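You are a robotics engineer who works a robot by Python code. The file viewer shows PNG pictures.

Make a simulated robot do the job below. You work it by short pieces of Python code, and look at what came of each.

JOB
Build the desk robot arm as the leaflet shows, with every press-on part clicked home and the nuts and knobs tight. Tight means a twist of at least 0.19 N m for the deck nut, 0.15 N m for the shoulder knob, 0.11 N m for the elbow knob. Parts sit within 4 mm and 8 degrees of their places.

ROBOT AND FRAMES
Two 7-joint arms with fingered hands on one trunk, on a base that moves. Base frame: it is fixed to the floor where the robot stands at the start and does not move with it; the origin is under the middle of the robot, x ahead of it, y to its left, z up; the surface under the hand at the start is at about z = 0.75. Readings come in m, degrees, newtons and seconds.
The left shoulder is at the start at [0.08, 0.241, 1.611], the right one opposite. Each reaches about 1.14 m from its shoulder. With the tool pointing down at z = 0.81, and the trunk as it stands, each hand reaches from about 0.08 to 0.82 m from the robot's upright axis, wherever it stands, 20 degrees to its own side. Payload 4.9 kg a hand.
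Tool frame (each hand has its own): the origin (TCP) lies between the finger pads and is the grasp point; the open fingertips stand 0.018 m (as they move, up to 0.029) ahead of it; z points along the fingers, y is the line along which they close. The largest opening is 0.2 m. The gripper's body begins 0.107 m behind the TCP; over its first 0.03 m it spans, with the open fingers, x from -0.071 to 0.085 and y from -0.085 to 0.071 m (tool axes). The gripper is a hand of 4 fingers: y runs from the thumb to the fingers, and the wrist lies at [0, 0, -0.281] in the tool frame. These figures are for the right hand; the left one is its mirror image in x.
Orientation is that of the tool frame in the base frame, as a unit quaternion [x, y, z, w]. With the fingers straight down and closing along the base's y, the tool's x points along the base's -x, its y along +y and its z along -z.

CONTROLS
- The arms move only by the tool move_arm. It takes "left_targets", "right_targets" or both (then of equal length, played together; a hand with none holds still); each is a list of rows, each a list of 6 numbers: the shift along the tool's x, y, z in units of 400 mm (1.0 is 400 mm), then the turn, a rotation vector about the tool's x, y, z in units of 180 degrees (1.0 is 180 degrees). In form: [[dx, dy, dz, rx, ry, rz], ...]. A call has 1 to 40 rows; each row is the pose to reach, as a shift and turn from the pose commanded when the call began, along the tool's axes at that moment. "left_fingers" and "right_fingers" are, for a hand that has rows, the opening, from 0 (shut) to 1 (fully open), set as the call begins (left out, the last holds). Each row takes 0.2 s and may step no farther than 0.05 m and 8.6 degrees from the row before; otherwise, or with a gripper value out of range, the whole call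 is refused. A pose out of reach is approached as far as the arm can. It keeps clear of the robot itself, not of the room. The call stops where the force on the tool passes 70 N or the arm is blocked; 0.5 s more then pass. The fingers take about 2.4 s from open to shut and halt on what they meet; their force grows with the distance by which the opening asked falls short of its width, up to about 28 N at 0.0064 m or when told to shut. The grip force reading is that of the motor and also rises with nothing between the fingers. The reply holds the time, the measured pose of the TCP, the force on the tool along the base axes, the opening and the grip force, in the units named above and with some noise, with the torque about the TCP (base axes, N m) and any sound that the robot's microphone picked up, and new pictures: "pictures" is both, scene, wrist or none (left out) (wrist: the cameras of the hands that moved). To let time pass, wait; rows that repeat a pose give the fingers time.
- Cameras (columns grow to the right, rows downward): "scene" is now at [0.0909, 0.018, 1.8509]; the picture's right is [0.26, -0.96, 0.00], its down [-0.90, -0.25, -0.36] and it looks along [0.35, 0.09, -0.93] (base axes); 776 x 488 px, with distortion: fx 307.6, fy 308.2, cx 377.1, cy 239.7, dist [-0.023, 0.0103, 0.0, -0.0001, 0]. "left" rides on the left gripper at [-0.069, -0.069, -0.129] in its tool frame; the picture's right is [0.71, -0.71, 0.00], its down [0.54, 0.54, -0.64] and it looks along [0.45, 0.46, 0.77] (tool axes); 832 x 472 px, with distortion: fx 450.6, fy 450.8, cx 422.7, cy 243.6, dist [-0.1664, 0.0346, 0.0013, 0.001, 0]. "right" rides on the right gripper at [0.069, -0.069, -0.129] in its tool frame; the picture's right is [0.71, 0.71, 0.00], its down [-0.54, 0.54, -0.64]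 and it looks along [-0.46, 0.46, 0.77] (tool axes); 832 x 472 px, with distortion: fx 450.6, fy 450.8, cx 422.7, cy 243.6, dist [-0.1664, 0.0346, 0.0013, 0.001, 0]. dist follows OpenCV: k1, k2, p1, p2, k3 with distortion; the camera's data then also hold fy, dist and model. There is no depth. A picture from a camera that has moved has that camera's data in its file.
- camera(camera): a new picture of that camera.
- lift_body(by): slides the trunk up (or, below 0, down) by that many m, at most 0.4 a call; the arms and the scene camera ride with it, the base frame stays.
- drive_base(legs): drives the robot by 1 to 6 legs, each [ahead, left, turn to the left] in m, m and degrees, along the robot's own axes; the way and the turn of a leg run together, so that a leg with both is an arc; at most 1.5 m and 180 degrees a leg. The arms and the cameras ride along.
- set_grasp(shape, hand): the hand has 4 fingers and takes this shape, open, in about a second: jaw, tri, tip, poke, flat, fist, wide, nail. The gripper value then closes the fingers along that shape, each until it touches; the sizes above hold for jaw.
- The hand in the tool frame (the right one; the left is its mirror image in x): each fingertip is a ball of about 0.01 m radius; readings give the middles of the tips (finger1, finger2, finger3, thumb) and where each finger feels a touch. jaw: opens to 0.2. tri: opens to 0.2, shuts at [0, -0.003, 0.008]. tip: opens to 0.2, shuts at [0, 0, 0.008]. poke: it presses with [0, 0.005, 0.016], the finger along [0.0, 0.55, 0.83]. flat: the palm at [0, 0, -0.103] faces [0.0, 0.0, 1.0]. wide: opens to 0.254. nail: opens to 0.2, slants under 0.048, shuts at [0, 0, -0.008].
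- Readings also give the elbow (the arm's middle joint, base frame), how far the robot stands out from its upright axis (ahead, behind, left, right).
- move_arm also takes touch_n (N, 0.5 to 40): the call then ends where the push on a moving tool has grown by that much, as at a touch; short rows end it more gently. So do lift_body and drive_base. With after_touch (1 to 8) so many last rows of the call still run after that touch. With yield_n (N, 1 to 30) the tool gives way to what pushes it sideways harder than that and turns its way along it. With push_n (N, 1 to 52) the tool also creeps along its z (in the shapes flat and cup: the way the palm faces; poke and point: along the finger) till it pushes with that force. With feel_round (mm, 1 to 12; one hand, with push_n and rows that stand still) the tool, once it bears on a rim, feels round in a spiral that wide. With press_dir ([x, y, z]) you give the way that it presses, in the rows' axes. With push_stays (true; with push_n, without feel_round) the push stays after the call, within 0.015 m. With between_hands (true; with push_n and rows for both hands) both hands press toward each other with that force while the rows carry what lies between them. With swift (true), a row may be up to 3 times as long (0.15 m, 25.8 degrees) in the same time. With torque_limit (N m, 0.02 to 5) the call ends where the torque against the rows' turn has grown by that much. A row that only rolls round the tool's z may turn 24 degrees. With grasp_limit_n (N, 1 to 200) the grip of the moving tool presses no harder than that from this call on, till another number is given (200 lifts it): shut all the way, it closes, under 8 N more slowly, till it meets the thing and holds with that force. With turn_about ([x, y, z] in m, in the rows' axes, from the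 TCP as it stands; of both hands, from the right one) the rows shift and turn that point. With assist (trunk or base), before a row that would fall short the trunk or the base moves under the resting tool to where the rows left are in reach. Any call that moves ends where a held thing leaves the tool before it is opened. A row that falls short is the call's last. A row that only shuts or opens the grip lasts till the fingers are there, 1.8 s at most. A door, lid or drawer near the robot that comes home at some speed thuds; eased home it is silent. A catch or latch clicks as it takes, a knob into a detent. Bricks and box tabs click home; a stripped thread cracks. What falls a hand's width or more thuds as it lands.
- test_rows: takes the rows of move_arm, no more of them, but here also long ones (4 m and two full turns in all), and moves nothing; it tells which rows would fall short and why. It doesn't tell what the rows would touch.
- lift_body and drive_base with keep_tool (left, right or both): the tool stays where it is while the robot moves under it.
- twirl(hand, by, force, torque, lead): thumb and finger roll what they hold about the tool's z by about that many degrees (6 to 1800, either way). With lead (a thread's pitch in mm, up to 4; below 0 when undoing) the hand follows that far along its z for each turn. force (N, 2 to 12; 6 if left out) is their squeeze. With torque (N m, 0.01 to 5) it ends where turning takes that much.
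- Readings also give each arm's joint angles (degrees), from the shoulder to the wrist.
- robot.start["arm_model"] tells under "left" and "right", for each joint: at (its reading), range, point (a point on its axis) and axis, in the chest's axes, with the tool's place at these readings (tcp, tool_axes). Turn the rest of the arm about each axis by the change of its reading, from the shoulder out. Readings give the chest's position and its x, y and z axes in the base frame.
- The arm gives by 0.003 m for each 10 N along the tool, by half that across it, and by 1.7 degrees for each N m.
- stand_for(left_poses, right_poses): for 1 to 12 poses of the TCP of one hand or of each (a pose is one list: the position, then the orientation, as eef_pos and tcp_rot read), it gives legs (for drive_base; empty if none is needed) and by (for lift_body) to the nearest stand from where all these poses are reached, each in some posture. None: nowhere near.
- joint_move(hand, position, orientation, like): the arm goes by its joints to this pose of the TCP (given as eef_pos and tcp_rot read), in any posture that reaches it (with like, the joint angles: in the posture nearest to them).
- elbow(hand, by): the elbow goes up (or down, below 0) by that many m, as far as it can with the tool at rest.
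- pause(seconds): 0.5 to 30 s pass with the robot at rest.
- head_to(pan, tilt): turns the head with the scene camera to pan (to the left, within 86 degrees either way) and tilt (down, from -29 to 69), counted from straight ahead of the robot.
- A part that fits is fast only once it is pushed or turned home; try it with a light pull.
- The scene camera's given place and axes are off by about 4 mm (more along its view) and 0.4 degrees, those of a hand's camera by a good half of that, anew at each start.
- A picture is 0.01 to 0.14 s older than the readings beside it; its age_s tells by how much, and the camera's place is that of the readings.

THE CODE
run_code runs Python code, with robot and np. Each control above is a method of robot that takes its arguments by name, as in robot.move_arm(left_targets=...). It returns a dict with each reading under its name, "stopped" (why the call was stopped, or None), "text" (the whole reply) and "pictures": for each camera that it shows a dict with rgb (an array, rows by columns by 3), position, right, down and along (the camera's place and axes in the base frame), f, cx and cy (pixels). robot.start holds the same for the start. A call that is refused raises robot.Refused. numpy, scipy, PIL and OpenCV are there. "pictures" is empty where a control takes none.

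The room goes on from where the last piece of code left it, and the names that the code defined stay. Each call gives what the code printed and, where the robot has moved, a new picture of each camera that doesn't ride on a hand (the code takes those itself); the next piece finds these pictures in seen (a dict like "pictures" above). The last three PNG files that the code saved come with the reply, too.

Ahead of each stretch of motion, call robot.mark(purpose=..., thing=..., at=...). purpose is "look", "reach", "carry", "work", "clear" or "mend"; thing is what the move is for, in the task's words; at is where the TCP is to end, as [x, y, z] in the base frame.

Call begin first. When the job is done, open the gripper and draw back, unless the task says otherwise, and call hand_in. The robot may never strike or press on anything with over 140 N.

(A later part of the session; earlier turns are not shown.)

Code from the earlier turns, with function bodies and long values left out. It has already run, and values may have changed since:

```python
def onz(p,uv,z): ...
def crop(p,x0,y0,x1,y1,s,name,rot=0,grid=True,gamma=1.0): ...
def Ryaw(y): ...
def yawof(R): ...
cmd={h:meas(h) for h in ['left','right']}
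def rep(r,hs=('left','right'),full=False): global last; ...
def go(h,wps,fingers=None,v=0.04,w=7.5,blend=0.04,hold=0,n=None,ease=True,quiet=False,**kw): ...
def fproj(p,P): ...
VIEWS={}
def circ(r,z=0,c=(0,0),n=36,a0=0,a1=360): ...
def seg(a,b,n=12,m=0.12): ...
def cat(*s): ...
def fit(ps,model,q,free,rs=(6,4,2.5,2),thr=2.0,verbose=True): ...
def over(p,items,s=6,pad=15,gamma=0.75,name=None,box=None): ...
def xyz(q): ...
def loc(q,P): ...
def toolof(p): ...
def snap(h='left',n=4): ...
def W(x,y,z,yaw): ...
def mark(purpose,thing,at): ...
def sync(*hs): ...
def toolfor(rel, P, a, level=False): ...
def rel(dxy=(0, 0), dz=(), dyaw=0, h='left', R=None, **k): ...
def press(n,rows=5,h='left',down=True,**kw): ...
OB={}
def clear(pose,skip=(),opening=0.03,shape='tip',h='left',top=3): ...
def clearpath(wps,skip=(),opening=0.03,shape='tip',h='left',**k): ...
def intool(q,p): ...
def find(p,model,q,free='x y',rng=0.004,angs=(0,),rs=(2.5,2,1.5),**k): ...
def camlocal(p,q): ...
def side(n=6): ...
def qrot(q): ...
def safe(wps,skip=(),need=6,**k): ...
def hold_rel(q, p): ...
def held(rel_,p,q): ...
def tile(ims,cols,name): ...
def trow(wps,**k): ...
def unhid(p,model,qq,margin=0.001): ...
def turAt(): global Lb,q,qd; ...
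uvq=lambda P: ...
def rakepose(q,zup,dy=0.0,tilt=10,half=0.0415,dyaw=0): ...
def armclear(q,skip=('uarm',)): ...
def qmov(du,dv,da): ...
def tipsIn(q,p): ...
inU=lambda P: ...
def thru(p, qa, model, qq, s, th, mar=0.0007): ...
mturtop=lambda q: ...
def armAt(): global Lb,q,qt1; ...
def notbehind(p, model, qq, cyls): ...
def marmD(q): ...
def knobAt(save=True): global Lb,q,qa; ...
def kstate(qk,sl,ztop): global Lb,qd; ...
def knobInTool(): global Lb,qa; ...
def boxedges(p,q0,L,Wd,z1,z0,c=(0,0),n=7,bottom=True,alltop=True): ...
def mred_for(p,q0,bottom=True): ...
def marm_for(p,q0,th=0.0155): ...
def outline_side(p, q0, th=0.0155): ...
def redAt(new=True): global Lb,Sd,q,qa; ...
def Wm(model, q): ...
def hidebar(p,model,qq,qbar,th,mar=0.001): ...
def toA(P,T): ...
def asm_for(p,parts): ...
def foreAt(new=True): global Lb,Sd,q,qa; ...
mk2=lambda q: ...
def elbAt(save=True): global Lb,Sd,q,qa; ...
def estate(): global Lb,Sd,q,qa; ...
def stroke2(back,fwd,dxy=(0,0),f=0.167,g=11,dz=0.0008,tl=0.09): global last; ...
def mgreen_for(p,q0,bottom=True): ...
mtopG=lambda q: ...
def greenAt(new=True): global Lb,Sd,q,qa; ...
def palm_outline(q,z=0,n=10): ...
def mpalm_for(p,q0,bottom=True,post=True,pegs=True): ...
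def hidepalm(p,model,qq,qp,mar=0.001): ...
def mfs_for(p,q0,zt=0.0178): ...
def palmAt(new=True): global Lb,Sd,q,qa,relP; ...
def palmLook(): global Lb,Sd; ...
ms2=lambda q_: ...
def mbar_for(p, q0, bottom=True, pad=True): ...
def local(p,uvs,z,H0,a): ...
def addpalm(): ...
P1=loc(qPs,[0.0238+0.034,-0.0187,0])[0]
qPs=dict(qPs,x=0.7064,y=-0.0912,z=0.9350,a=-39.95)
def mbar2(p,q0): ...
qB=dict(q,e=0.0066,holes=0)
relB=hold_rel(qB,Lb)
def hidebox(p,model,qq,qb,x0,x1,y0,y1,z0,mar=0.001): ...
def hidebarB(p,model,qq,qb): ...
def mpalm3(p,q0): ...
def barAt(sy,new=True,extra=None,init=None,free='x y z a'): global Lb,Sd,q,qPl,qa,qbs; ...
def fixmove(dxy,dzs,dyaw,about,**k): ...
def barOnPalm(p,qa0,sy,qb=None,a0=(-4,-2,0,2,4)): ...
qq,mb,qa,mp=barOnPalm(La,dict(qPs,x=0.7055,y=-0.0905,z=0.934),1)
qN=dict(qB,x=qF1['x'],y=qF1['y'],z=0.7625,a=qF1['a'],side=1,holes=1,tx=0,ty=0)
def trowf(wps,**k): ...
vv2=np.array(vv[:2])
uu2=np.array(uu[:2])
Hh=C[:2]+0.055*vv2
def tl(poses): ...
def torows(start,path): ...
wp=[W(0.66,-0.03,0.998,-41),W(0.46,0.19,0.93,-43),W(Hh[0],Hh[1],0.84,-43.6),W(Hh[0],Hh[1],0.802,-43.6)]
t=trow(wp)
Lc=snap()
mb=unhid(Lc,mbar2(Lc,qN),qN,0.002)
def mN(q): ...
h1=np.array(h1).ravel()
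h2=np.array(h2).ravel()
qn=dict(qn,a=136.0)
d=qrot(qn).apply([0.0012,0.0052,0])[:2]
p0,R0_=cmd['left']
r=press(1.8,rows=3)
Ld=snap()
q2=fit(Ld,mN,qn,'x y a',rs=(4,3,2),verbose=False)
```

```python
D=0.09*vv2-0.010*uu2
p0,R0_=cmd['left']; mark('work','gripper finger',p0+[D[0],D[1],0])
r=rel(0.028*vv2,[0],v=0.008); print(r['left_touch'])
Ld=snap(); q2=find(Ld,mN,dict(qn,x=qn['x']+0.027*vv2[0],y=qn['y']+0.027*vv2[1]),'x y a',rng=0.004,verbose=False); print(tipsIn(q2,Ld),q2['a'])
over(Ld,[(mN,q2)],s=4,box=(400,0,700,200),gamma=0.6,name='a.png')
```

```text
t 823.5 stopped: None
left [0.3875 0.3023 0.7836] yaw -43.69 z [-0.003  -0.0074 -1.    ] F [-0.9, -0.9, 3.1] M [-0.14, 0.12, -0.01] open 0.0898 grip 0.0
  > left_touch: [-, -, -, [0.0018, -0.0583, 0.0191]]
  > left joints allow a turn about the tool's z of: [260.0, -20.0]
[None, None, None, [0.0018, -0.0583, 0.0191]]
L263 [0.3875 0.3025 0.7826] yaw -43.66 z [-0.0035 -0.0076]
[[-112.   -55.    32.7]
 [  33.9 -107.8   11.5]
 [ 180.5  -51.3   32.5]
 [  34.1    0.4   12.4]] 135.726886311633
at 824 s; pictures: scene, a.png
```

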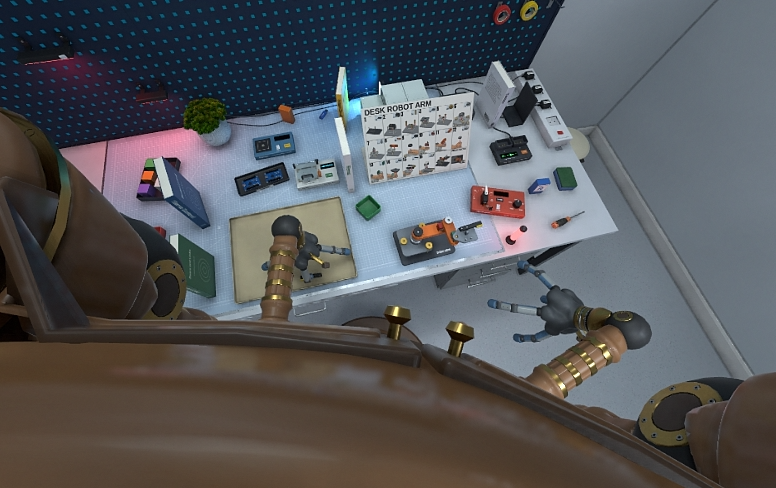

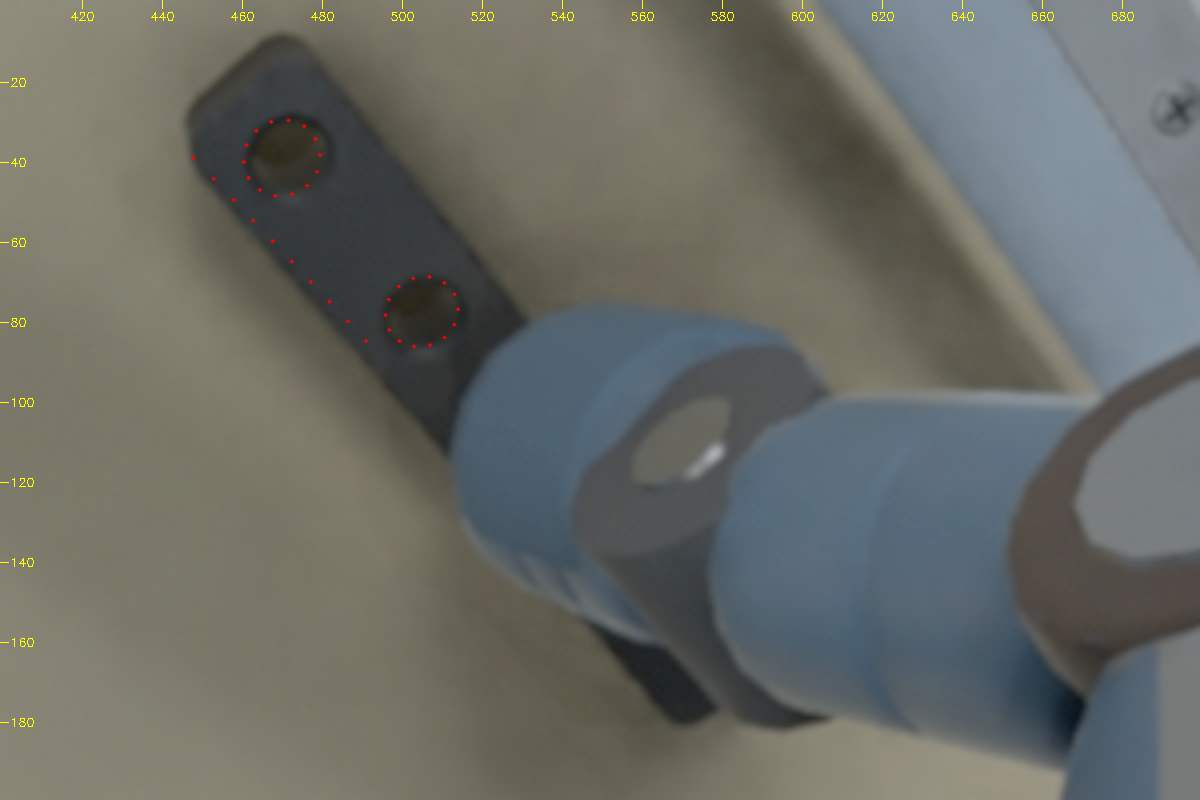

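```python
print(onz(Lc,[[535,302],[617,259],[636,287],[557,327]],0.776)); print(onz(Lc,[[527.5,271],[605,229]],0.7535))
```

```text
[[0.3162 0.3493 0.776 ]
 [0.2818 0.3194 0.776 ]
 [0.2656 0.3382 0.776 ]
 [0.3002 0.3691 0.776 ]]
[[0.3162 0.3491 0.7535]
 [0.2807 0.3192 0.7535]]
at 824 s; pictures: none, as the robot has not moved
```

```python
def mcam_for(p,q0,bottom=True,lens=True):
    b=boxedges(p,q0,'L','W',lambda q:0,lambda q:-q['H'],bottom=bottom,n=8)
    c=camlocal(p,q0)
    def ring(q,x,r,n=14):
        t=np.linspace(0,2*np.pi,n,endpoint=False)
        return np.c_[np.full(n,x),r*np.cos(t),q['zl']+r*np.sin(t)],np.c_[0*t,-np.sin(t),np.cos(t)]
    if lens and c[0]>q0['L']/2+0.03:
        return lambda q:cat(b(q),ring(q,q['L']/2+q['hl'],q['rl']))
    return b
Tp=np.array([[0.3162,0.3493],[0.2818,0.3194],[0.2656,0.3382],[0.3002,0.3691]]); cc=Tp.mean(0)
qC=dict(x=cc[0],y=cc[1],z=0.776,a=131.0,L=0.0245,W=0.0455,H=0.0225,zl=-0.011,hl=0.005,rl=0.007,tx=0,ty=0)
ims=[];res={}
for p in [Lc,Ld,VIEWS['L145']]:
    m=unhid(p,mcam_for(p,qC,lens=False),qC,0.002); q=find(p,m,qC,'x y a',rng=0.003,verbose=False); q=fit(p,m,q,'x y a L W H',rs=(3,2,1.5)); res[p['name']]=q
    ims.append(over(p,[(mcam_for(p,q),q)],s=6,gamma=0.7))
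tile(ims,2,'a.png')
```

```text
{'x': 0.29111, 'y': 0.34389, 'z': 0.776, 'a': 130.45, 'L': 0.02408, 'W': 0.04585, 'H': 0.02353, 'zl': -0.011, 'hl': 0.005, 'rl': 0.007, 'tx': 0, 'ty': 0} n 63 / 72 med 0.23 in 0.81
{'x': 0.24523, 'y': 0.30663, 'z': 0.776, 'a': 129.93, 'L': 0.0238, 'W': 0.16298, 'H': 0.02186, 'zl': -0.011, 'hl': 0.005, 'rl': 0.007, 'tx': 0, 'ty': 0} n 24 / 31 med 0.19 in 0.83
{'x': 0.21167, 'y': 0.43382, 'z': 0.776, 'a': 130.65, 'L': -0.22034, 'W': 0.04442, 'H': 0.02345, 'zl': -0.011, 'hl': 0.005, 'rl': 0.007, 'tx': 0, 'ty': 0} n 24 / 40 med 0.16 in 0.96
at 824 s; pictures: a.png
```

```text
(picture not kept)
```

```python
qC=dict(res[Lc['name']])
OB['cam']=np.array([[*loc(qC,[x,y,0])[0][:2],0.004,0.777] for x in (-0.008,0,0.008) for y in np.linspace(-0.019,0.019,9)]+[[*loc(qC,[0.014,y,0])[0][:2],0.004,0.773] for y in(-0.004,0.004)])
Cn=loc(q2,[0.033,0,0])[0][:2]; print(Cn@uu2,Cn@vv2)
for dv in (0.06,0.065,0.07):
    for du in (-0.008,-0.012):
        P=Cn+dv*vv2+du*uu2; print(dv,du,clear(W(P[0],P[1],0.7553,-44.3),skip=('fing1',),opening=0.024,shape='nailsq'))
D=0.065*vv2-0.011*uu2
r=rel(D,[0],v=0.013); print(r['left_touch'])
Ld=snap(); q3=find(Ld,mN,dict(q2,x=q2['x']+D[0],y=q2['y']+D[1]),'x y a',rng=0.004,verbose=False); print(tipsIn(q3,Ld),q3['a'])
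over(Ld,[(mN,q3)],s=4,box=(400,0,700,200),gamma=0.6,name='a.png')
```

```text
0.0724433923470997 0.4328148676285314
0.06 -0.008 [(11, 'rim'), (13, 'cam'), (144, 'bin')]
0.06 -0.012 [(15, 'cam'), (15, 'rim'), (146, 'bin')]
0.065 -0.008 [(11, 'rim'), (17, 'cam'), (140, 'bin')]
0.065 -0.012 [(15, 'rim'), (19, 'cam'), (142, 'bin')]
0.07 -0.008 [(11, 'rim'), (22, 'cam'), (135, 'bin')]
0.07 -0.012 [(15, 'rim'), (23, 'cam'), (138, 'bin')]
t 825.5 stopped: None
left [0.4224 0.3557 0.7828] yaw -43.69 z [-0.0037 -0.0093 -0.9999] F [-0.2, 0.4, 2.8] M [-0.13, 0.13, 0.04] open 0.0892 grip 0.1
  > left_touch: [-, -, -, [0.0013, -0.0573, 0.0193]]
  > left joints allow a turn about the tool's z of: [250.0, -170.0]
[None, None, None, [0.0013, -0.0573, 0.0193]]
L264 [0.4236 0.3564 0.7824] yaw -43.54 z [-0.0032 -0.0071]
[[-113.3  -51.4   32.5]
 [  31.1 -108.2   11.4]
 [ 179.1  -55.7   32.3]
 [  34.    -0.3   11.9]] 137.39347579912845
at 826 s; pictures: scene, a.png
```

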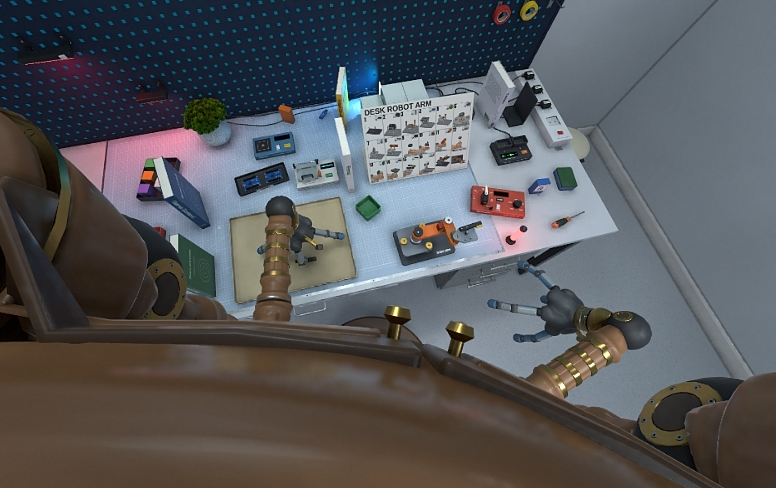

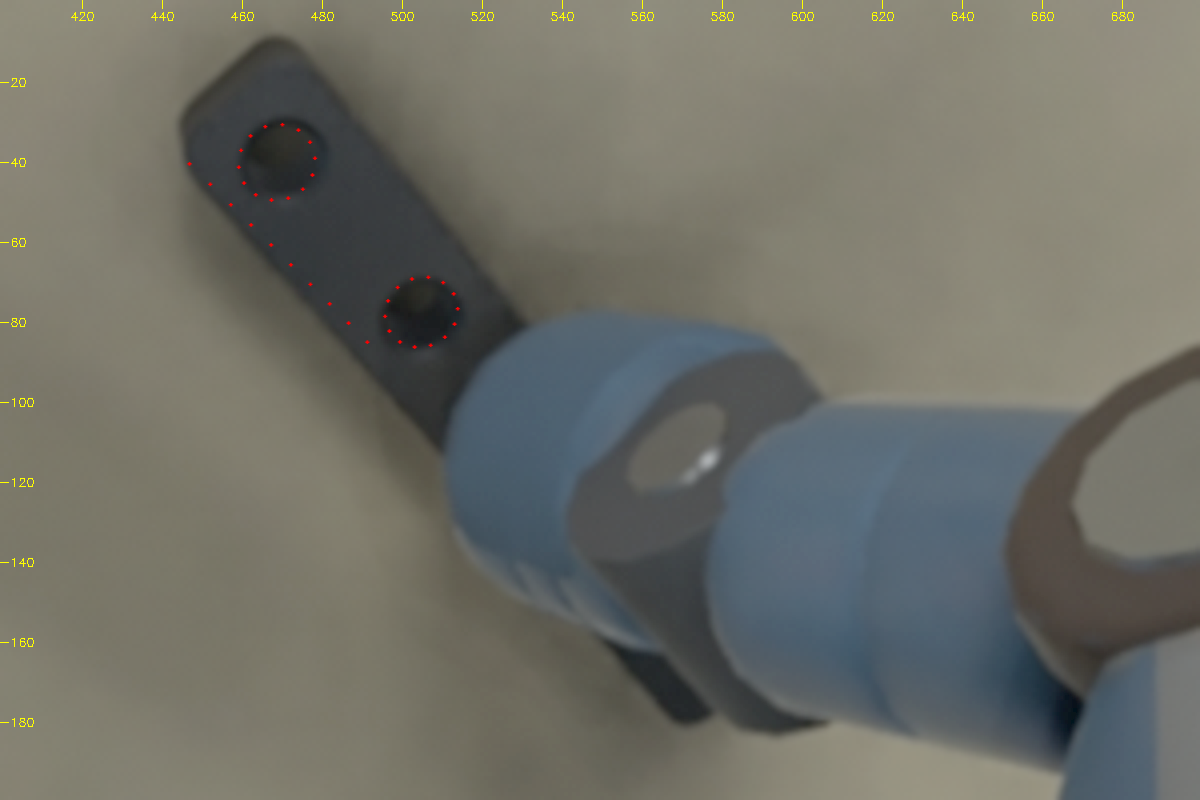

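```python
q3=fit(Ld,mbar2(Ld,q3),q3,'x y a',rs=(2,1.5),verbose=False); print(q3['a'])
t,Rt=toolof(Ld); Pk=loc(q3,[0.033,0,0])[0]; d=(Pk-t)[:2]; print(d)
p0,R0_=cmd['left']; tgt=np.array([p0[0]+d[0],p0[1]+d[1],0.774])
mark('reach','gripper finger',[tgt[0],tgt[1],0.7553])
r=go('left',[(p0+[0,0,0.012],R0_)],v=0.02,quiet=True)
r=go('left',[(np.r_[tgt[:2],0.794],Ryaw(-43.6)),(tgt,Ryaw(-43.6))],fingers=0.12,v=0.014,blend=0.012)
print(r['left_fingertips'])
Le=snap(); mb=unhid(Le,mbar2(Le,q3),q3,0.003); q4=find(Le,mb,q3,'x y a',rng=0.003); print(tipsIn(q4,Le),intool(q4,Le)*1000)
over(Le,[(mb,q4)],s=4,box=(300,50,600,320),gamma=0.6,name='a.png')
```

```text
136.92729522148963
[-0.037  -0.0393]
t 828.6 stopped: None
left [0.3863 0.3178 0.7734] yaw -43.54 z [ 0.0004 -0.0045 -1.    ] F [0.1, -0.2, 0.1] M [-0.01, 0.0, 0.0] open 0.0237 grip 0.1
  > left joints allow a turn about the tool's z of: [260.0, -180.0]
[[-0.1467, 0.0006, -0.0141], [0.0003, 0.0216, -0.0074], [0.1428, -0.0002, -0.0114], [0.0009, -0.0219, -0.0085]]
L265 [0.3874 0.3164 0.773 ] yaw -43.70 z [ 0.0001 -0.004 ]
{'z': 0.7625, 'L': 0.07674, 'W': 0.01279, 'T': 0.00894, 'e': 0.0066, 'rh': 0.0036, 'd': 0.018, 'pl': 0.02189, 'pt': 0.00402, 'pe': 0.0, 'pz': 0.0005, 'tx': 0, 'ty': 0, 'x': 0.4096, 'y': 0.29353, 'a': 134.47, 'side': 1, 'holes': 1} n 55 / 71 med 0.19 in 0.73
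[[-114.3   -5.2   25. ]
 [  33.3  -21.5   17.8]
 [ 175.     4.9   21.5]
 [  32.5   22.    19.1]] [-31.8347  -1.1661  10.6001]
at 829 s; pictures: scene, a.png
```

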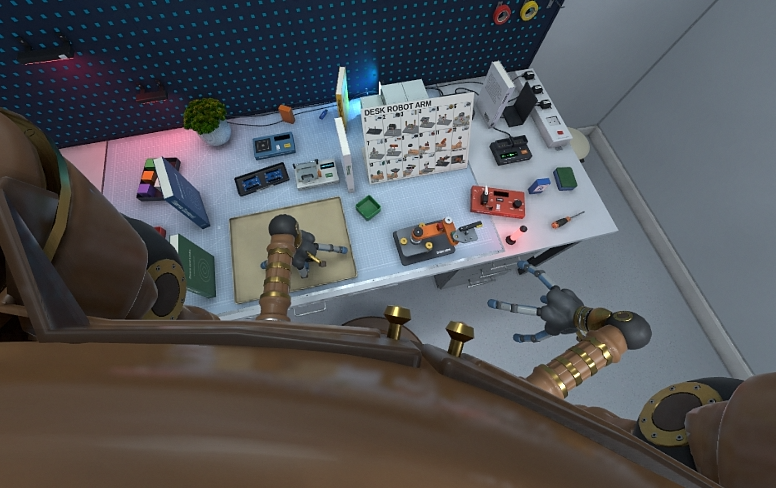

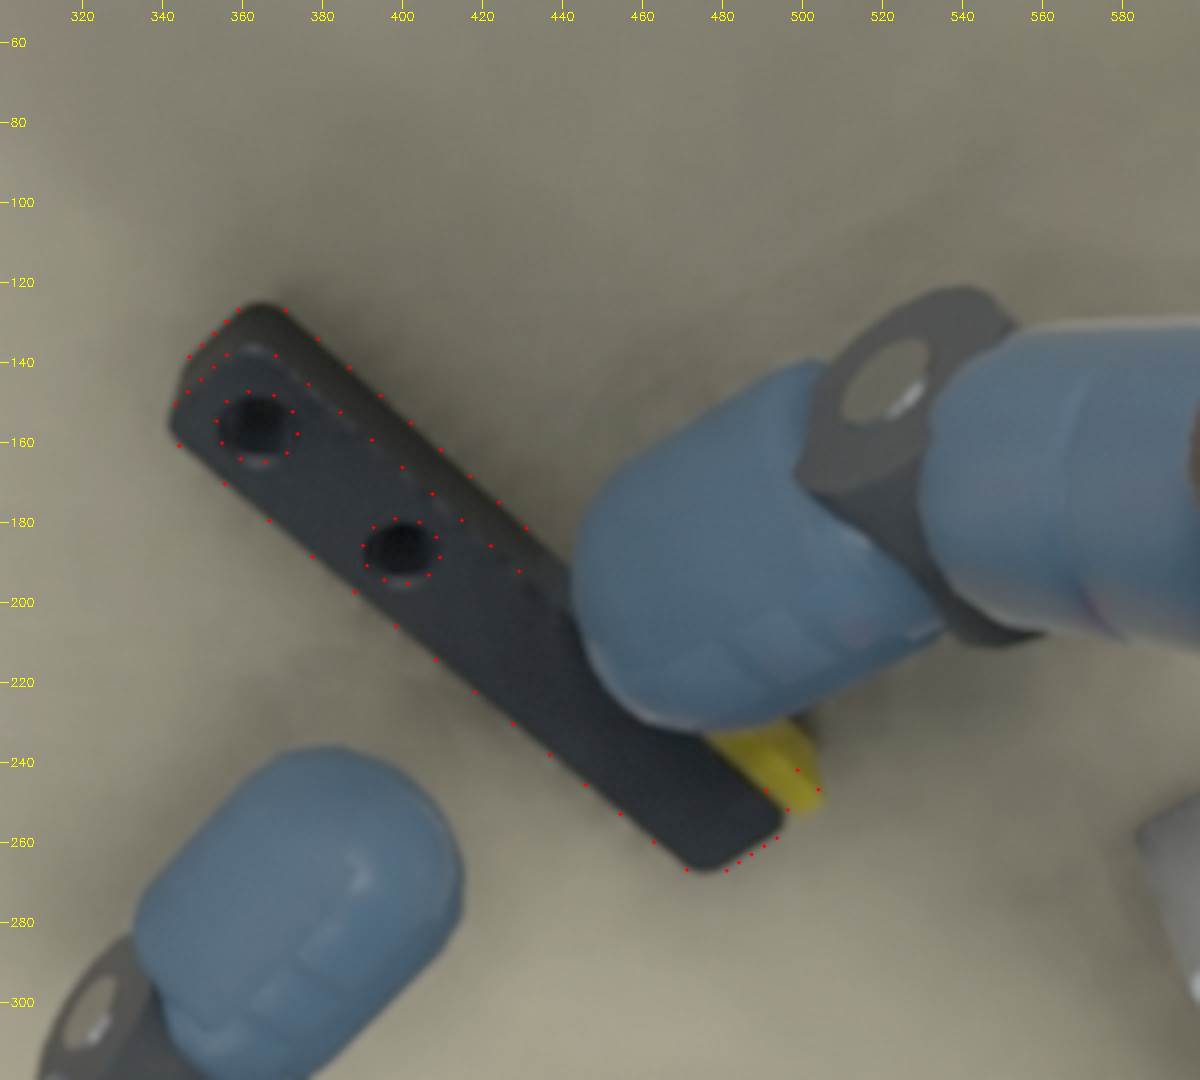

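```python
p0,R0_=cmd['left']; print(clear(W(p0[0],p0[1],0.7553,-45.4),skip=('fing1',),opening=0.024,shape='nailsq'))
r=go('left',[W(p0[0],p0[1],0.762,-45.4),W(p0[0],p0[1],0.7535,-45.4)],v=0.004,touch_n=2.5)
r=press(3,rows=2)
print(r['left_touch'],r['left_fingertips'])
Le=snap(); mb=unhid(Le,mbar2(Le,q4),q4,0.003); q5=find(Le,mb,q4,'x y a',rng=0.003,verbose=False); print(tipsIn(q5,Le),intool(q5,Le)*1000,q5['a'])
over(Le,[(mb,q5)],s=4,box=(300,50,600,320),gamma=0.6,name='a.png')
```

```text
[(13, 'rim'), (19, 'cam'), (143, 'bin')]
t 830.7 stopped: stopped in row 8 (left hand): the force on the tool changed by as much as was asked; the commanded pose now lies on the row's line, as far along as the tool got
left [0.3858 0.317  0.7558] yaw -45.43 z [ 0.  0. -1.] F [-0.5, 0.4, 0.6] M [0.0, -0.01, 0.0] open 0.0238 grip 0.1
  > left_touch: [-, -, -, [-0.0001, -0.0223, 0.0018]]
  > left joints allow a turn about the tool's z of: [250.0, -180.0]
  > stopped in row 8 (left hand): the force on the tool changed by as much as was asked; the commanded pose now lies on the row's line, as far along as the tool got
t 831.3 stopped: None
left [0.3855 0.3172 0.7556] yaw -45.43 z [ 0.0011 -0.0026 -1.    ] F [0.9, 0.3, 1.9] M [0.04, 0.02, 0.0] open 0.0238 grip 0.0
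  > left_mean force: [-0.15, -0.24, 1.8]
  > left_touch: [-, [0.0001, 0.0217, 0.0002], -, [-0.0002, -0.021, 0.0023]]
  > right_mean force: [0.09, -0.13, 0.07]
  > left joints allow a turn about the tool's z of: [250.0, -180.0]
moved mm [-0.1699  0.2091 -0.2931]
[None, [0.0001, 0.0217, 0.0002], None, [-0.0002, -0.021, 0.0023]] [[-0.1467, -0.0003, -0.0128], [-0.0006, 0.0224, -0.0085], [0.1428, -0.0002, -0.0114], [0.0003, -0.0209, -0.008]]
L266 [0.3869 0.3174 0.7551] yaw -45.34 z [-0.0009 -0.0012]
[[-113.9   -0.3    5.4]
 [  32.3  -22.5    1. ]
 [ 175.6    0.7    4. ]
 [  33.1   20.9    0.6]] [-32.4431  -0.4701  -7.4109] 134.4419480284692
at 831 s; pictures: scene, a.png
```

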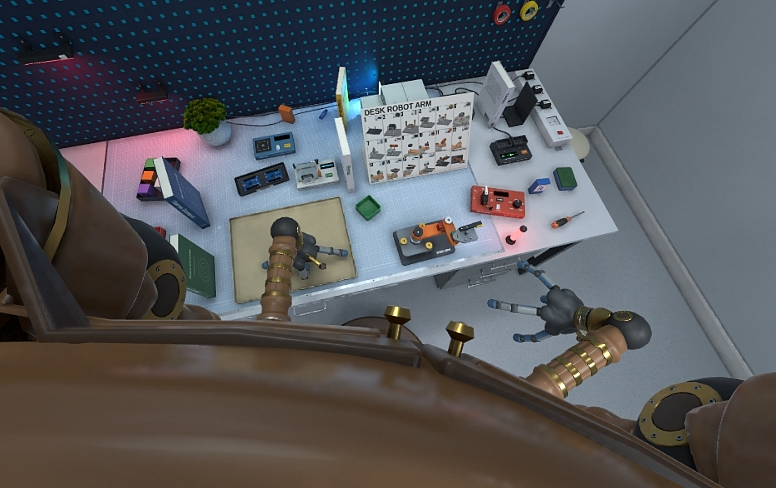

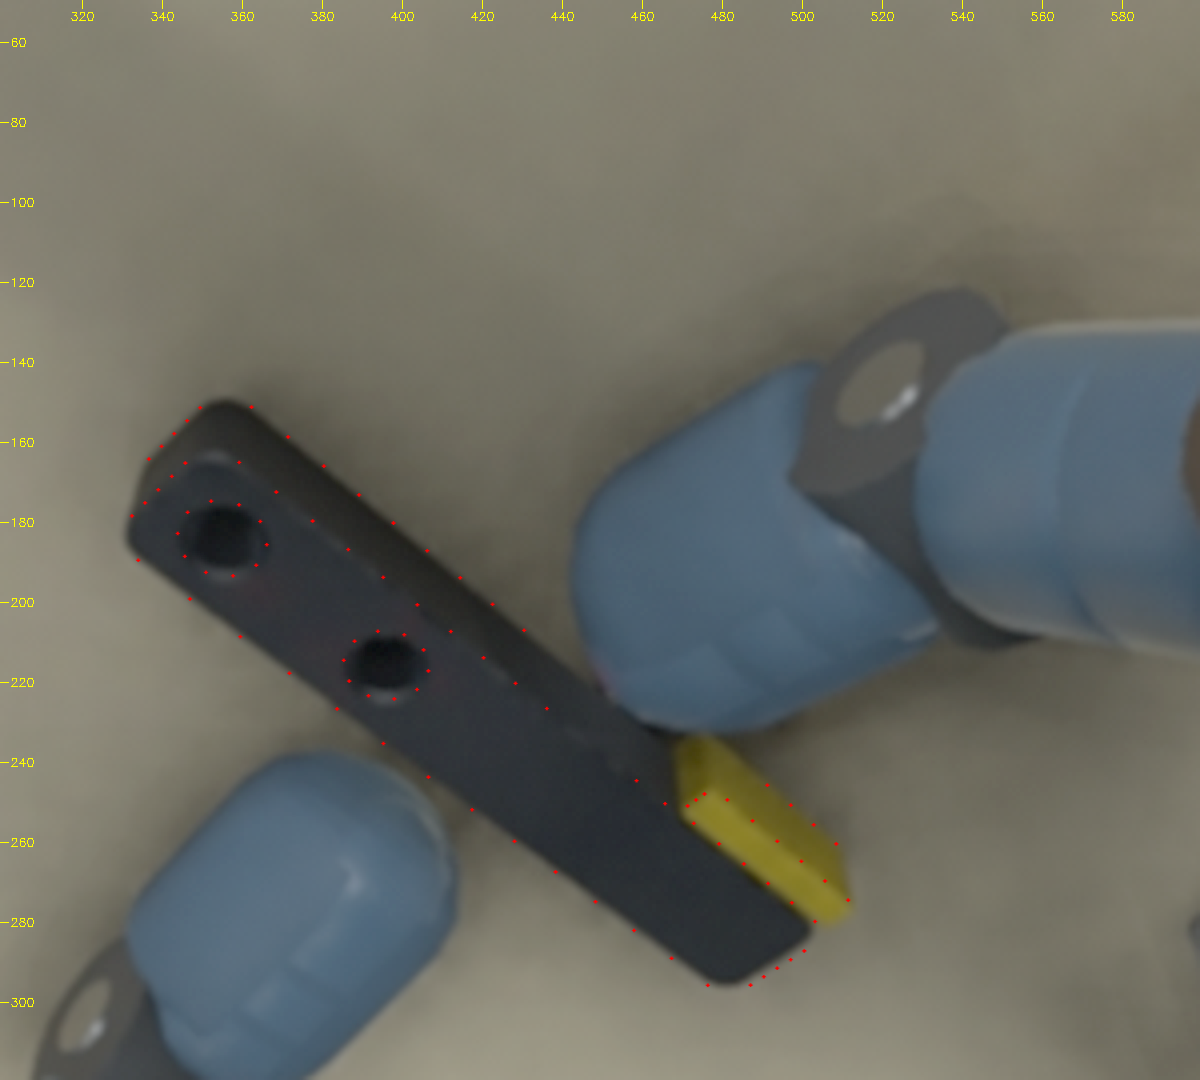

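```python
r=robot.move_arm(left_targets=[[0]*6],left_fingers=0.0,grasp_limit_n=6,push_n=3); rep(r,['left'])
r=robot.pause(seconds=0.5); rep(r,['left']); sync('left')
print(r['left_fingertips'])
assert 0.008<r['left_opening']<0.016
p0,R0_=cmd['left']; mark('carry','gripper finger',[P1[0],P1[1],0.94])
r=go('left',[(p0+[0,0,0.024],R0_)],v=0.008)
print(r['left_fingertips'],r['left_touch'])
Lf=snap(); qh=dict(q5,z=q5['z']+0.023); mb=unhid(Lf,mbar2(Lf,qh),qh,0.002); qh=find(Lf,mb,qh,'x y a',rng=0.003,verbose=False); print(intool(qh,Lf)*1000,qh['a'])
qh2=fit(Lf,mb,qh,'x y z a tx ty',rs=(2,1.5)); print(intool(qh2,Lf)*1000)
over(Lf,[(mb,qh2)],s=4,box=(300,50,600,320),gamma=0.6,name='a.png')
```

```text
t 832.0 stopped: None
left [0.3854 0.3182 0.7556] yaw -45.43 z [ 0.0011 -0.0026 -1.    ] F [0.4, 0.7, 4.4] M [0.02, -0.04, 0.0] open 0.0099 grip 3.1
  > left_touch: [-, [0.0009, 0.011, -0.0023], -, [0.0002, -0.0093, -0.0044]]
  > left joints allow a turn about the tool's z of: [250.0, -180.0]
t 832.5 stopped: None
left [0.3873 0.3162 0.7557] yaw -45.43 z [ 0.  0. -1.] F [0.7, -0.2, 1.8] M [-0.01, -0.01, 0.02] open 0.0115 grip 6.1
  > left_mean force: [-0.1, 0.45, 1.8]
  > left_touch: [[-0.1396, -0.0006, 0.0006], [0.0006, 0.0071, -0.0085], [0.1389, -0.0001, 0.001], [0.0006, -0.0063, -0.0088]]
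  > right_mean force: [-0.15, 0.06, -0.23]
[[-0.1403, 0.0003, -0.0076], [0.0003, 0.0154, -0.0084], [0.1388, 0.0002, -0.0079], [-0.0001, -0.0148, -0.0094]]
t 834.1 stopped: None
left [0.3864 0.3169 0.7775] yaw -45.43 z [ 0.  0. -1.] F [-0.4, -0.2, -0.2] M [-0.01, 0.01, -0.01] open 0.0099 grip 5.6
  > left_touch: [-, [0.0004, 0.0065, -0.0076], -, [0.0001, -0.0059, -0.0076]]
  > left joints allow a turn about the tool's z of: [260.0, -210.0]
[[-0.118, -0.0002, 0.0058], [0.0003, 0.0154, -0.0084], [0.1159, -0.0003, 0.0052], [-0.0004, -0.0146, -0.0082]] [None, [0.0004, 0.0065, -0.0076], None, [0.0001, -0.0059, -0.0076]]
L267 [0.3876 0.3157 0.779 ] yaw -45.37 z [-0.0006 -0.0018]
[-32.3128   0.4618  -6.4494] 134.79998497045665
{'z': 0.78619, 'L': 0.07674, 'W': 0.01279, 'T': 0.00894, 'e': 0.0066, 'rh': 0.0036, 'd': 0.018, 'pl': 0.02189, 'pt': 0.00402, 'pe': 0.0, 'pz': 0.0005, 'tx': -0.86, 'ty': -0.01, 'x': 0.41041, 'y': 0.29279, 'a': 134.5, 'side': 1, 'holes': 1} n 64 / 82 med 0.14 in 0.81
[-32.386    0.1356  -7.1432]
at 834 s; pictures: scene, a.png
```

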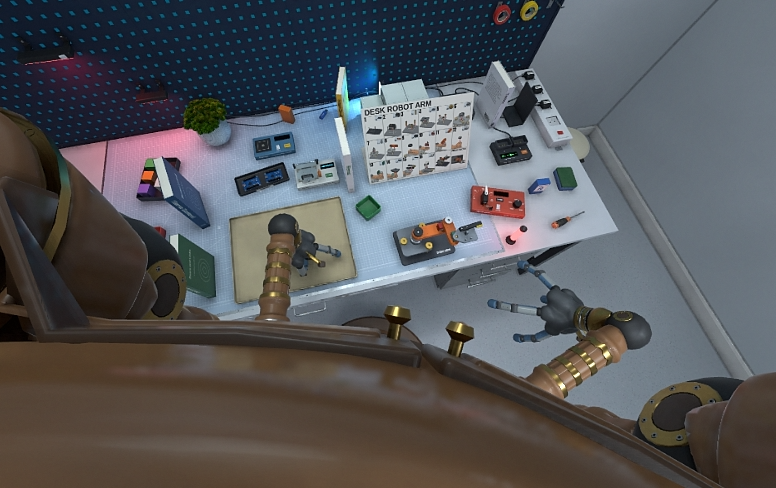

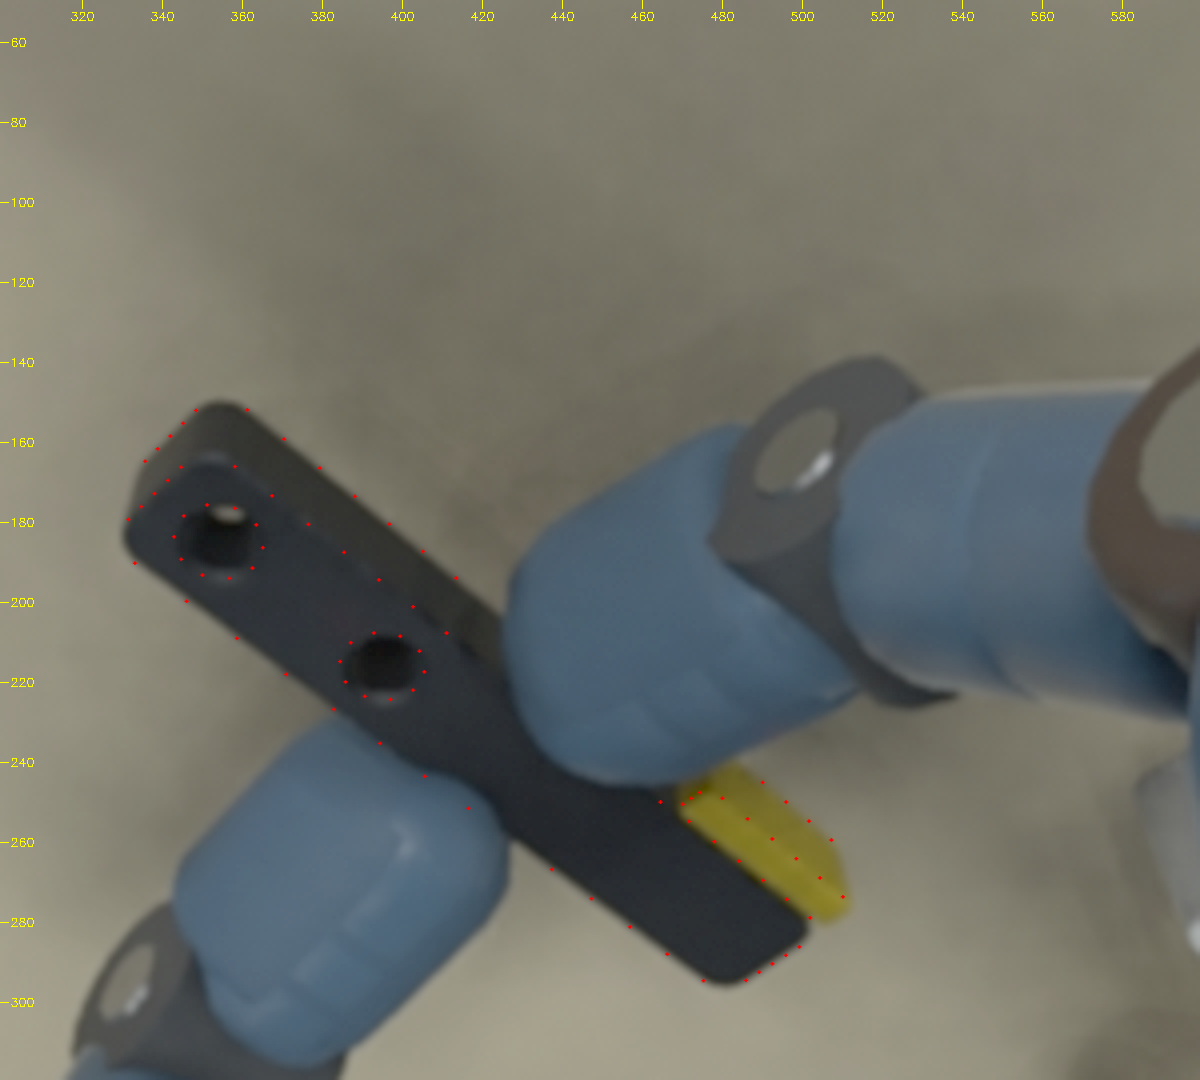

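```python
qBfar=dict(qB); relBfar=relB
qB=dict(qB,side=1,holes=1)
t,Rt=toolof(Lf); qh3=fit(Lf,mb,dict(qh2,tx=0,ty=0),'x y z a',rs=(2,1.5),verbose=False); print(intool(qh3,Lf)*1000,qh3['a']-yawof(Rt))
relB=hold_rel(qh3,Lf)
OB.pop('fing1',None)
Hn=loc(qPs,[qPs['p1'],-qPs['py'],0.0095+0.008+0.009])[0]
Th=toolfor(relB,Hn,qPs['a']); print(Th[0],yawof(Th[1]))
yw=yawof(Th[1]); yw=yw-360 if yw>0 else yw
wp=[W(0.405,0.29,0.87,-65),W(0.57,0.06,0.99,-170),W(Th[0][0]-0.02,Th[0][1]+0.02,0.995,-217),W(Th[0][0],Th[0][1],0.98,yw),W(*Th[0],yw)]
print(clearpath(wp,opening=0.01,shape='nailsq',blend=0.03)); print(trow(wp,v=0.035,blend=0.03))
```

```text
[-32.208    0.6171  -6.1753] 180.17360660267428
[ 0.7375 -0.1411  0.9553] 139.87639339732576
[(10, 'post'), (12, 'barF'), (16, 'pegs'), (18, 'palm')]
(28, 'every row is in reach')
at 834 s; pictures: scene
```

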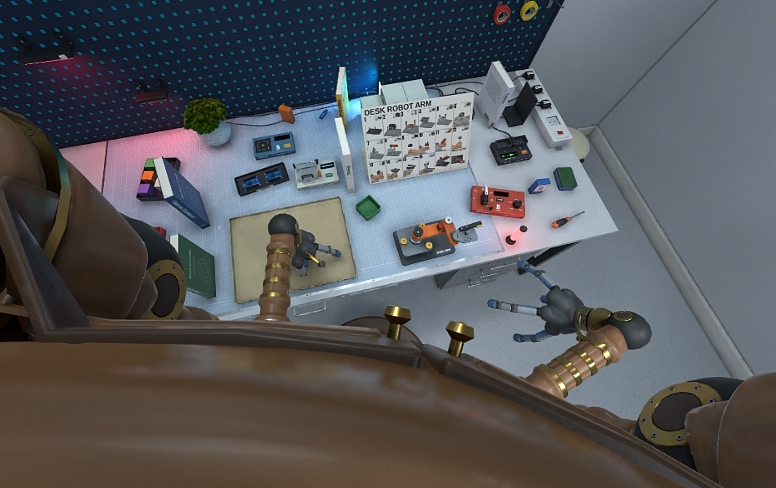

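```python
qh3=fit(Lf,mb,dict(qh2,tx=0,ty=0,z=t[2]+0.0073),'x y a',rs=(2,1.5),verbose=False); print(intool(qh3,Lf)*1000)
relB=hold_rel(qh3,Lf); Th=toolfor(relB,Hn,qPs['a']); yw=yawof(Th[1])-360
wp=[W(0.405,0.29,0.87,-65),W(0.57,0.06,0.99,-170),W(Th[0][0]-0.02,Th[0][1]+0.02,0.995,-217),W(Th[0][0],Th[0][1],0.98,yw),W(Th[0][0],Th[0][1],0.956,yw)]
t_=trow(wp,v=0.035,blend=0.03); assert 'every row' in t_[1]
r=go('left',wp,v=0.035,blend=0.03); print(r['left_fingertips'])
Lb=snap(); Sd=side()
q=held(relB,Lb,qB); mb=unhid(Lb,mbar2(Lb,q),q,0.001); q=find(Lb,mb,q,'x y a',rng=0.001,verbose=False); print('in tool',intool(q,Lb)*1000,round(q['a'],2))
mp=mpalm3(Lb,qPs)
uv=fproj(Sd,loc(qPs,[0.045,-0.01,0.01]))[0].astype(int)
over(Lb,[(mb,q),(mp,qPs)],s=4,box=(260,40,600,330),gamma=0.6,name='a.png')
crop(Sd,uv[0]-100,uv[1]-60,uv[0]+100,uv[1]+60,7,'b.png',rot=180,gamma=0.7)
```

```text
[-32.4569   0.0277  -7.2719]
t 840.9 stopped: None
left [ 0.7325 -0.1425  0.9546] yaw 140.01 z [ 0.0012 -0.0026 -1.    ] F [0.9, 0.2, -0.3] M [0.01, 0.0, -0.01] open 0.0098 grip 6.0
  > left_touch: [-, [-0.0003, 0.0074, -0.0087], -, [-0.0001, -0.0064, -0.0081]]
  > left joints allow a turn about the tool's z of: [80.0, -290.0]
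[[-0.1158, -0.0004, 0.0051], [-0.0002, 0.0148, -0.0084], [0.1146, -0.0005, 0.0053], [-0.0004, -0.0129, -0.0077]]
L268 [ 0.7338 -0.1421  0.9557] yaw 139.84 z [ 0.0026 -0.0048]
in tool [-32.166    0.0777  -7.2703] -40.02
at 841 s; pictures: scene, a.png, b.png
```

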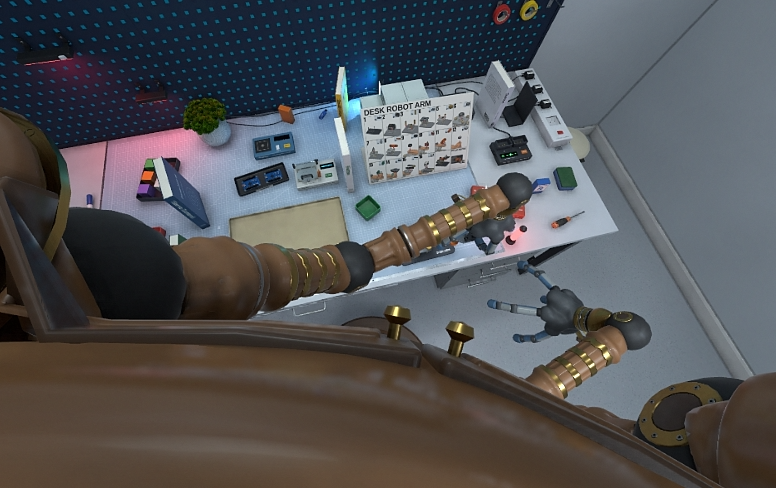

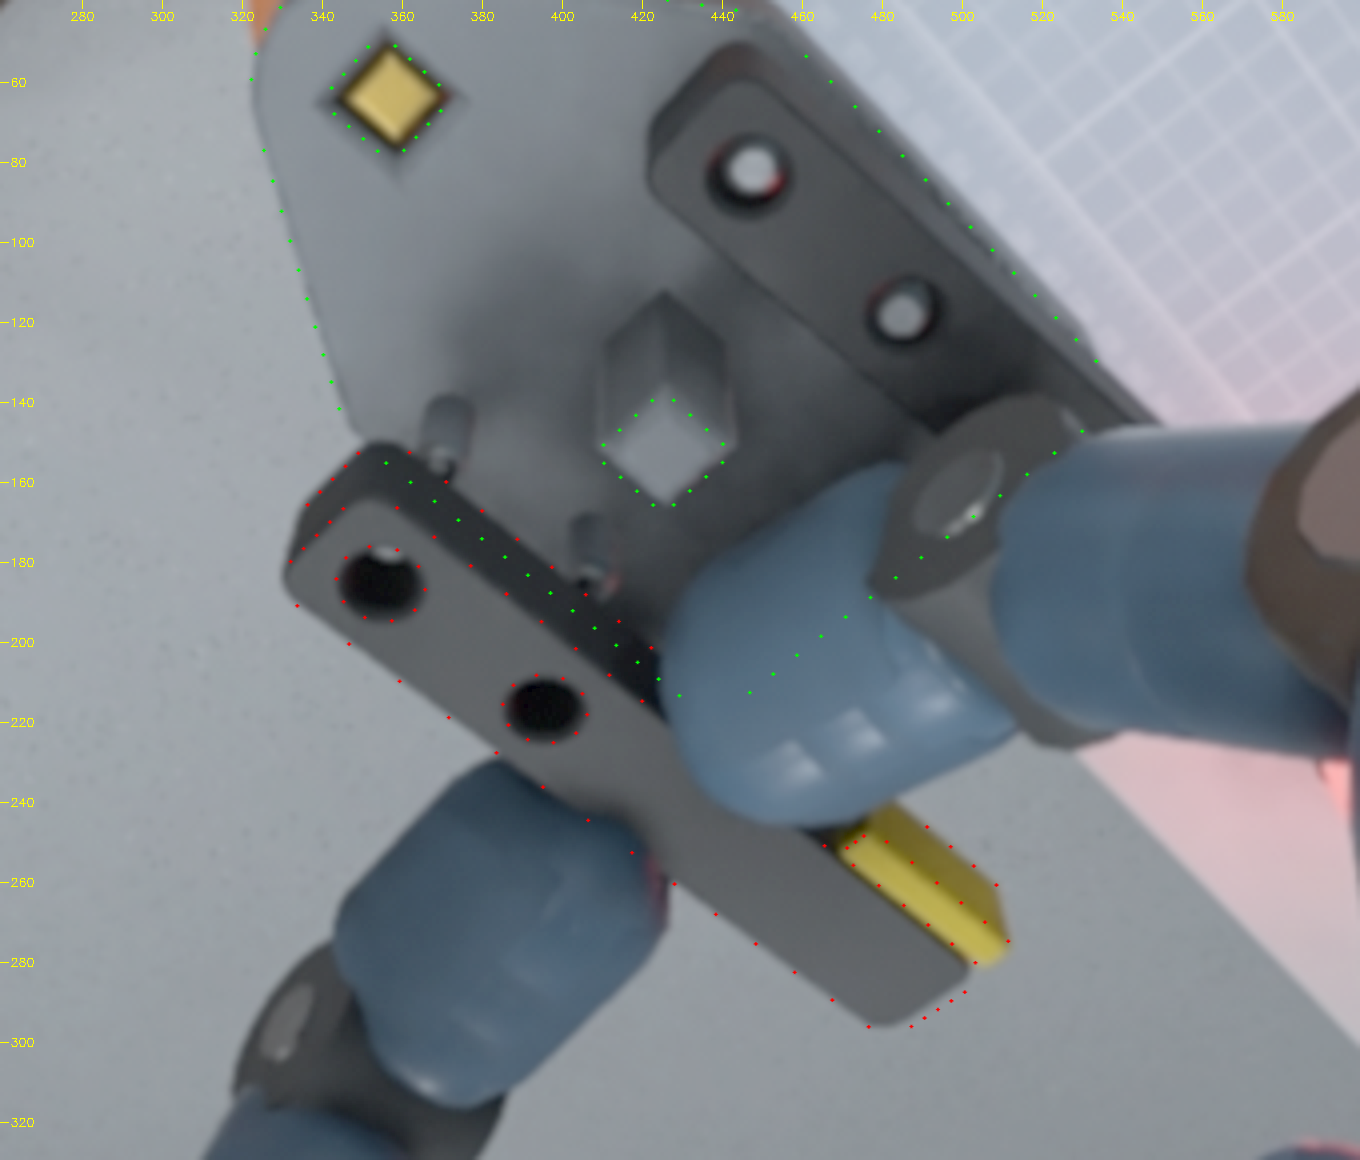

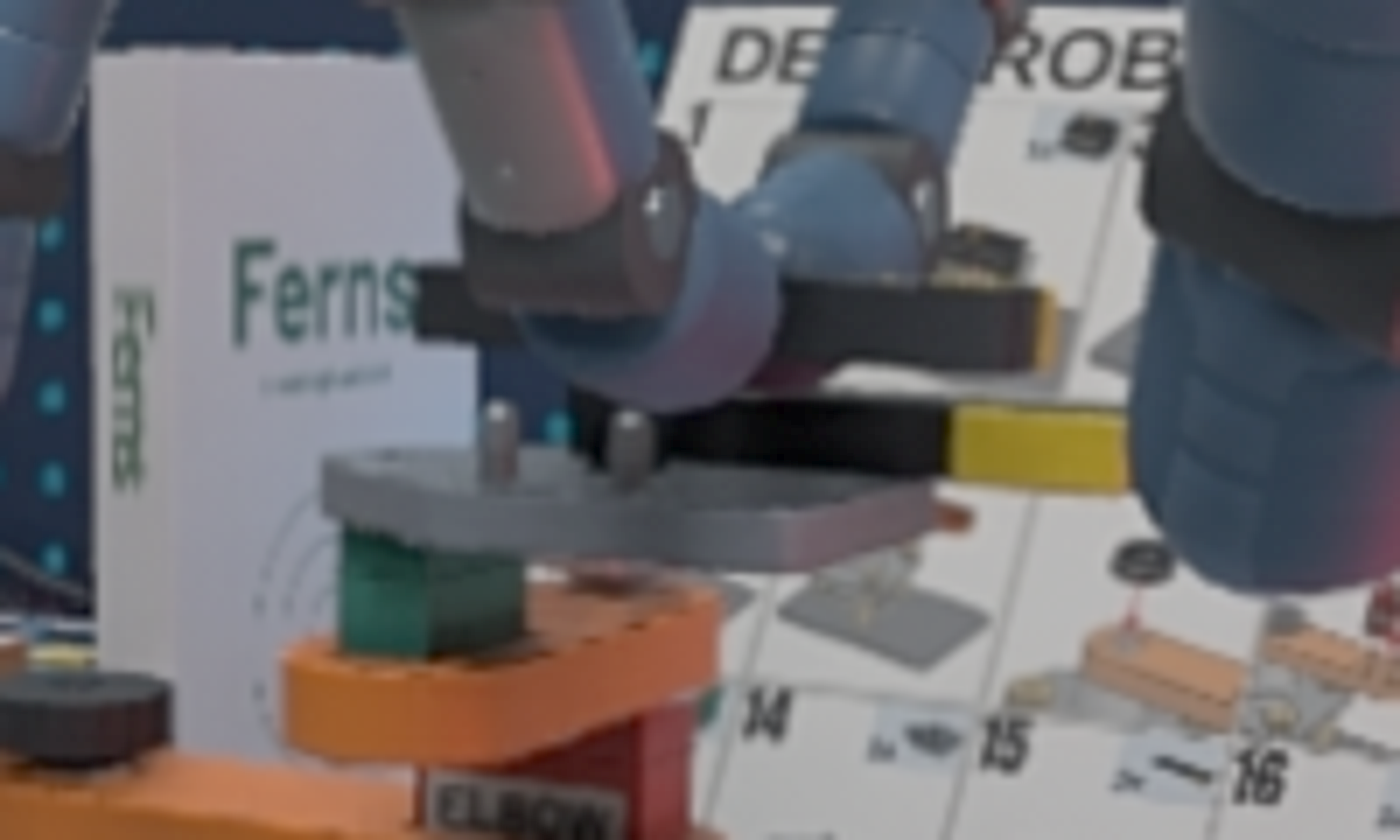

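```python
Hf=loc(qPs,[qPs['p1'],qPs['py']-0.0005,0.009])[0]; qFar=dict(qBfar,x=Hf[0],y=Hf[1],z=Hf[2],a=qPs['a']+3.1,tx=0,ty=0,holes=1)
exf=lambda mp,q0: hidebarB(Lb,mp,q0,qFar)
ej,da=barAt(-1,new=False,extra=exf,init=dict(qPs,x=qPs['x']-0.0003,y=qPs['y']+0.0003))
print(qrot(qPs).inv().apply(ej)*1000)
qa_z=fit(Lb,exf(hidebarB(Lb,unhid(Lb,mpalm3(Lb,qa),qa,0.002),qa,q),qa),dict(qa,z=0.935),'x y a',rs=(2,1.5),verbose=False)
print('fixed z:',qrot(qa_z).inv().apply(loc(q,[[0,0,-q['T']],[0.018,0,-q['T']]])-xyz(qa_z))*1000,q['a']-qa_z['a'])
print('free z:',qrot(qa).inv().apply(loc(q,[[0,0,-q['T']],[0.018,0,-q['T']]])-xyz(qa))*1000)
# pegs seen in the far bar
for nm,qq in (('fix',qa_z),('free',qa)):
    print(nm,qrot(qq).inv().apply(onz(Lb,[[447.6,82.2],[484.8,118.3]],qq['z']+0.0093)-xyz(qq))*1000)
```

```text
in tool [-32.166    0.0777  -7.2703] -40.02
palm [  0.7065  -0.0911   0.9359 -38.3909] 82
hand: holes from peg tips [-4.4052 -1.1068  8.5305] angle -1.63
side: [-4.4866 -1.8564  8.5082]
joint [-4.3598 -1.1646  8.4525]
[-2.5944 -3.6923  8.4525]
fixed z: [[ 20.8886 -21.7994  18.8599]
 [ 38.8815 -22.2922  18.9674]] -1.5694348662505107
free z: [[ 20.9384 -22.147   17.9768]
 [ 38.9308 -22.6594  18.0843]]
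fix [[24.0059 18.5908  9.3   ]
 [41.956  18.2604  9.3   ]]
free [[23.8379 18.4463  9.3   ]
 [41.6745 18.0985  9.3   ]]
at 841 s; pictures: a.png
```

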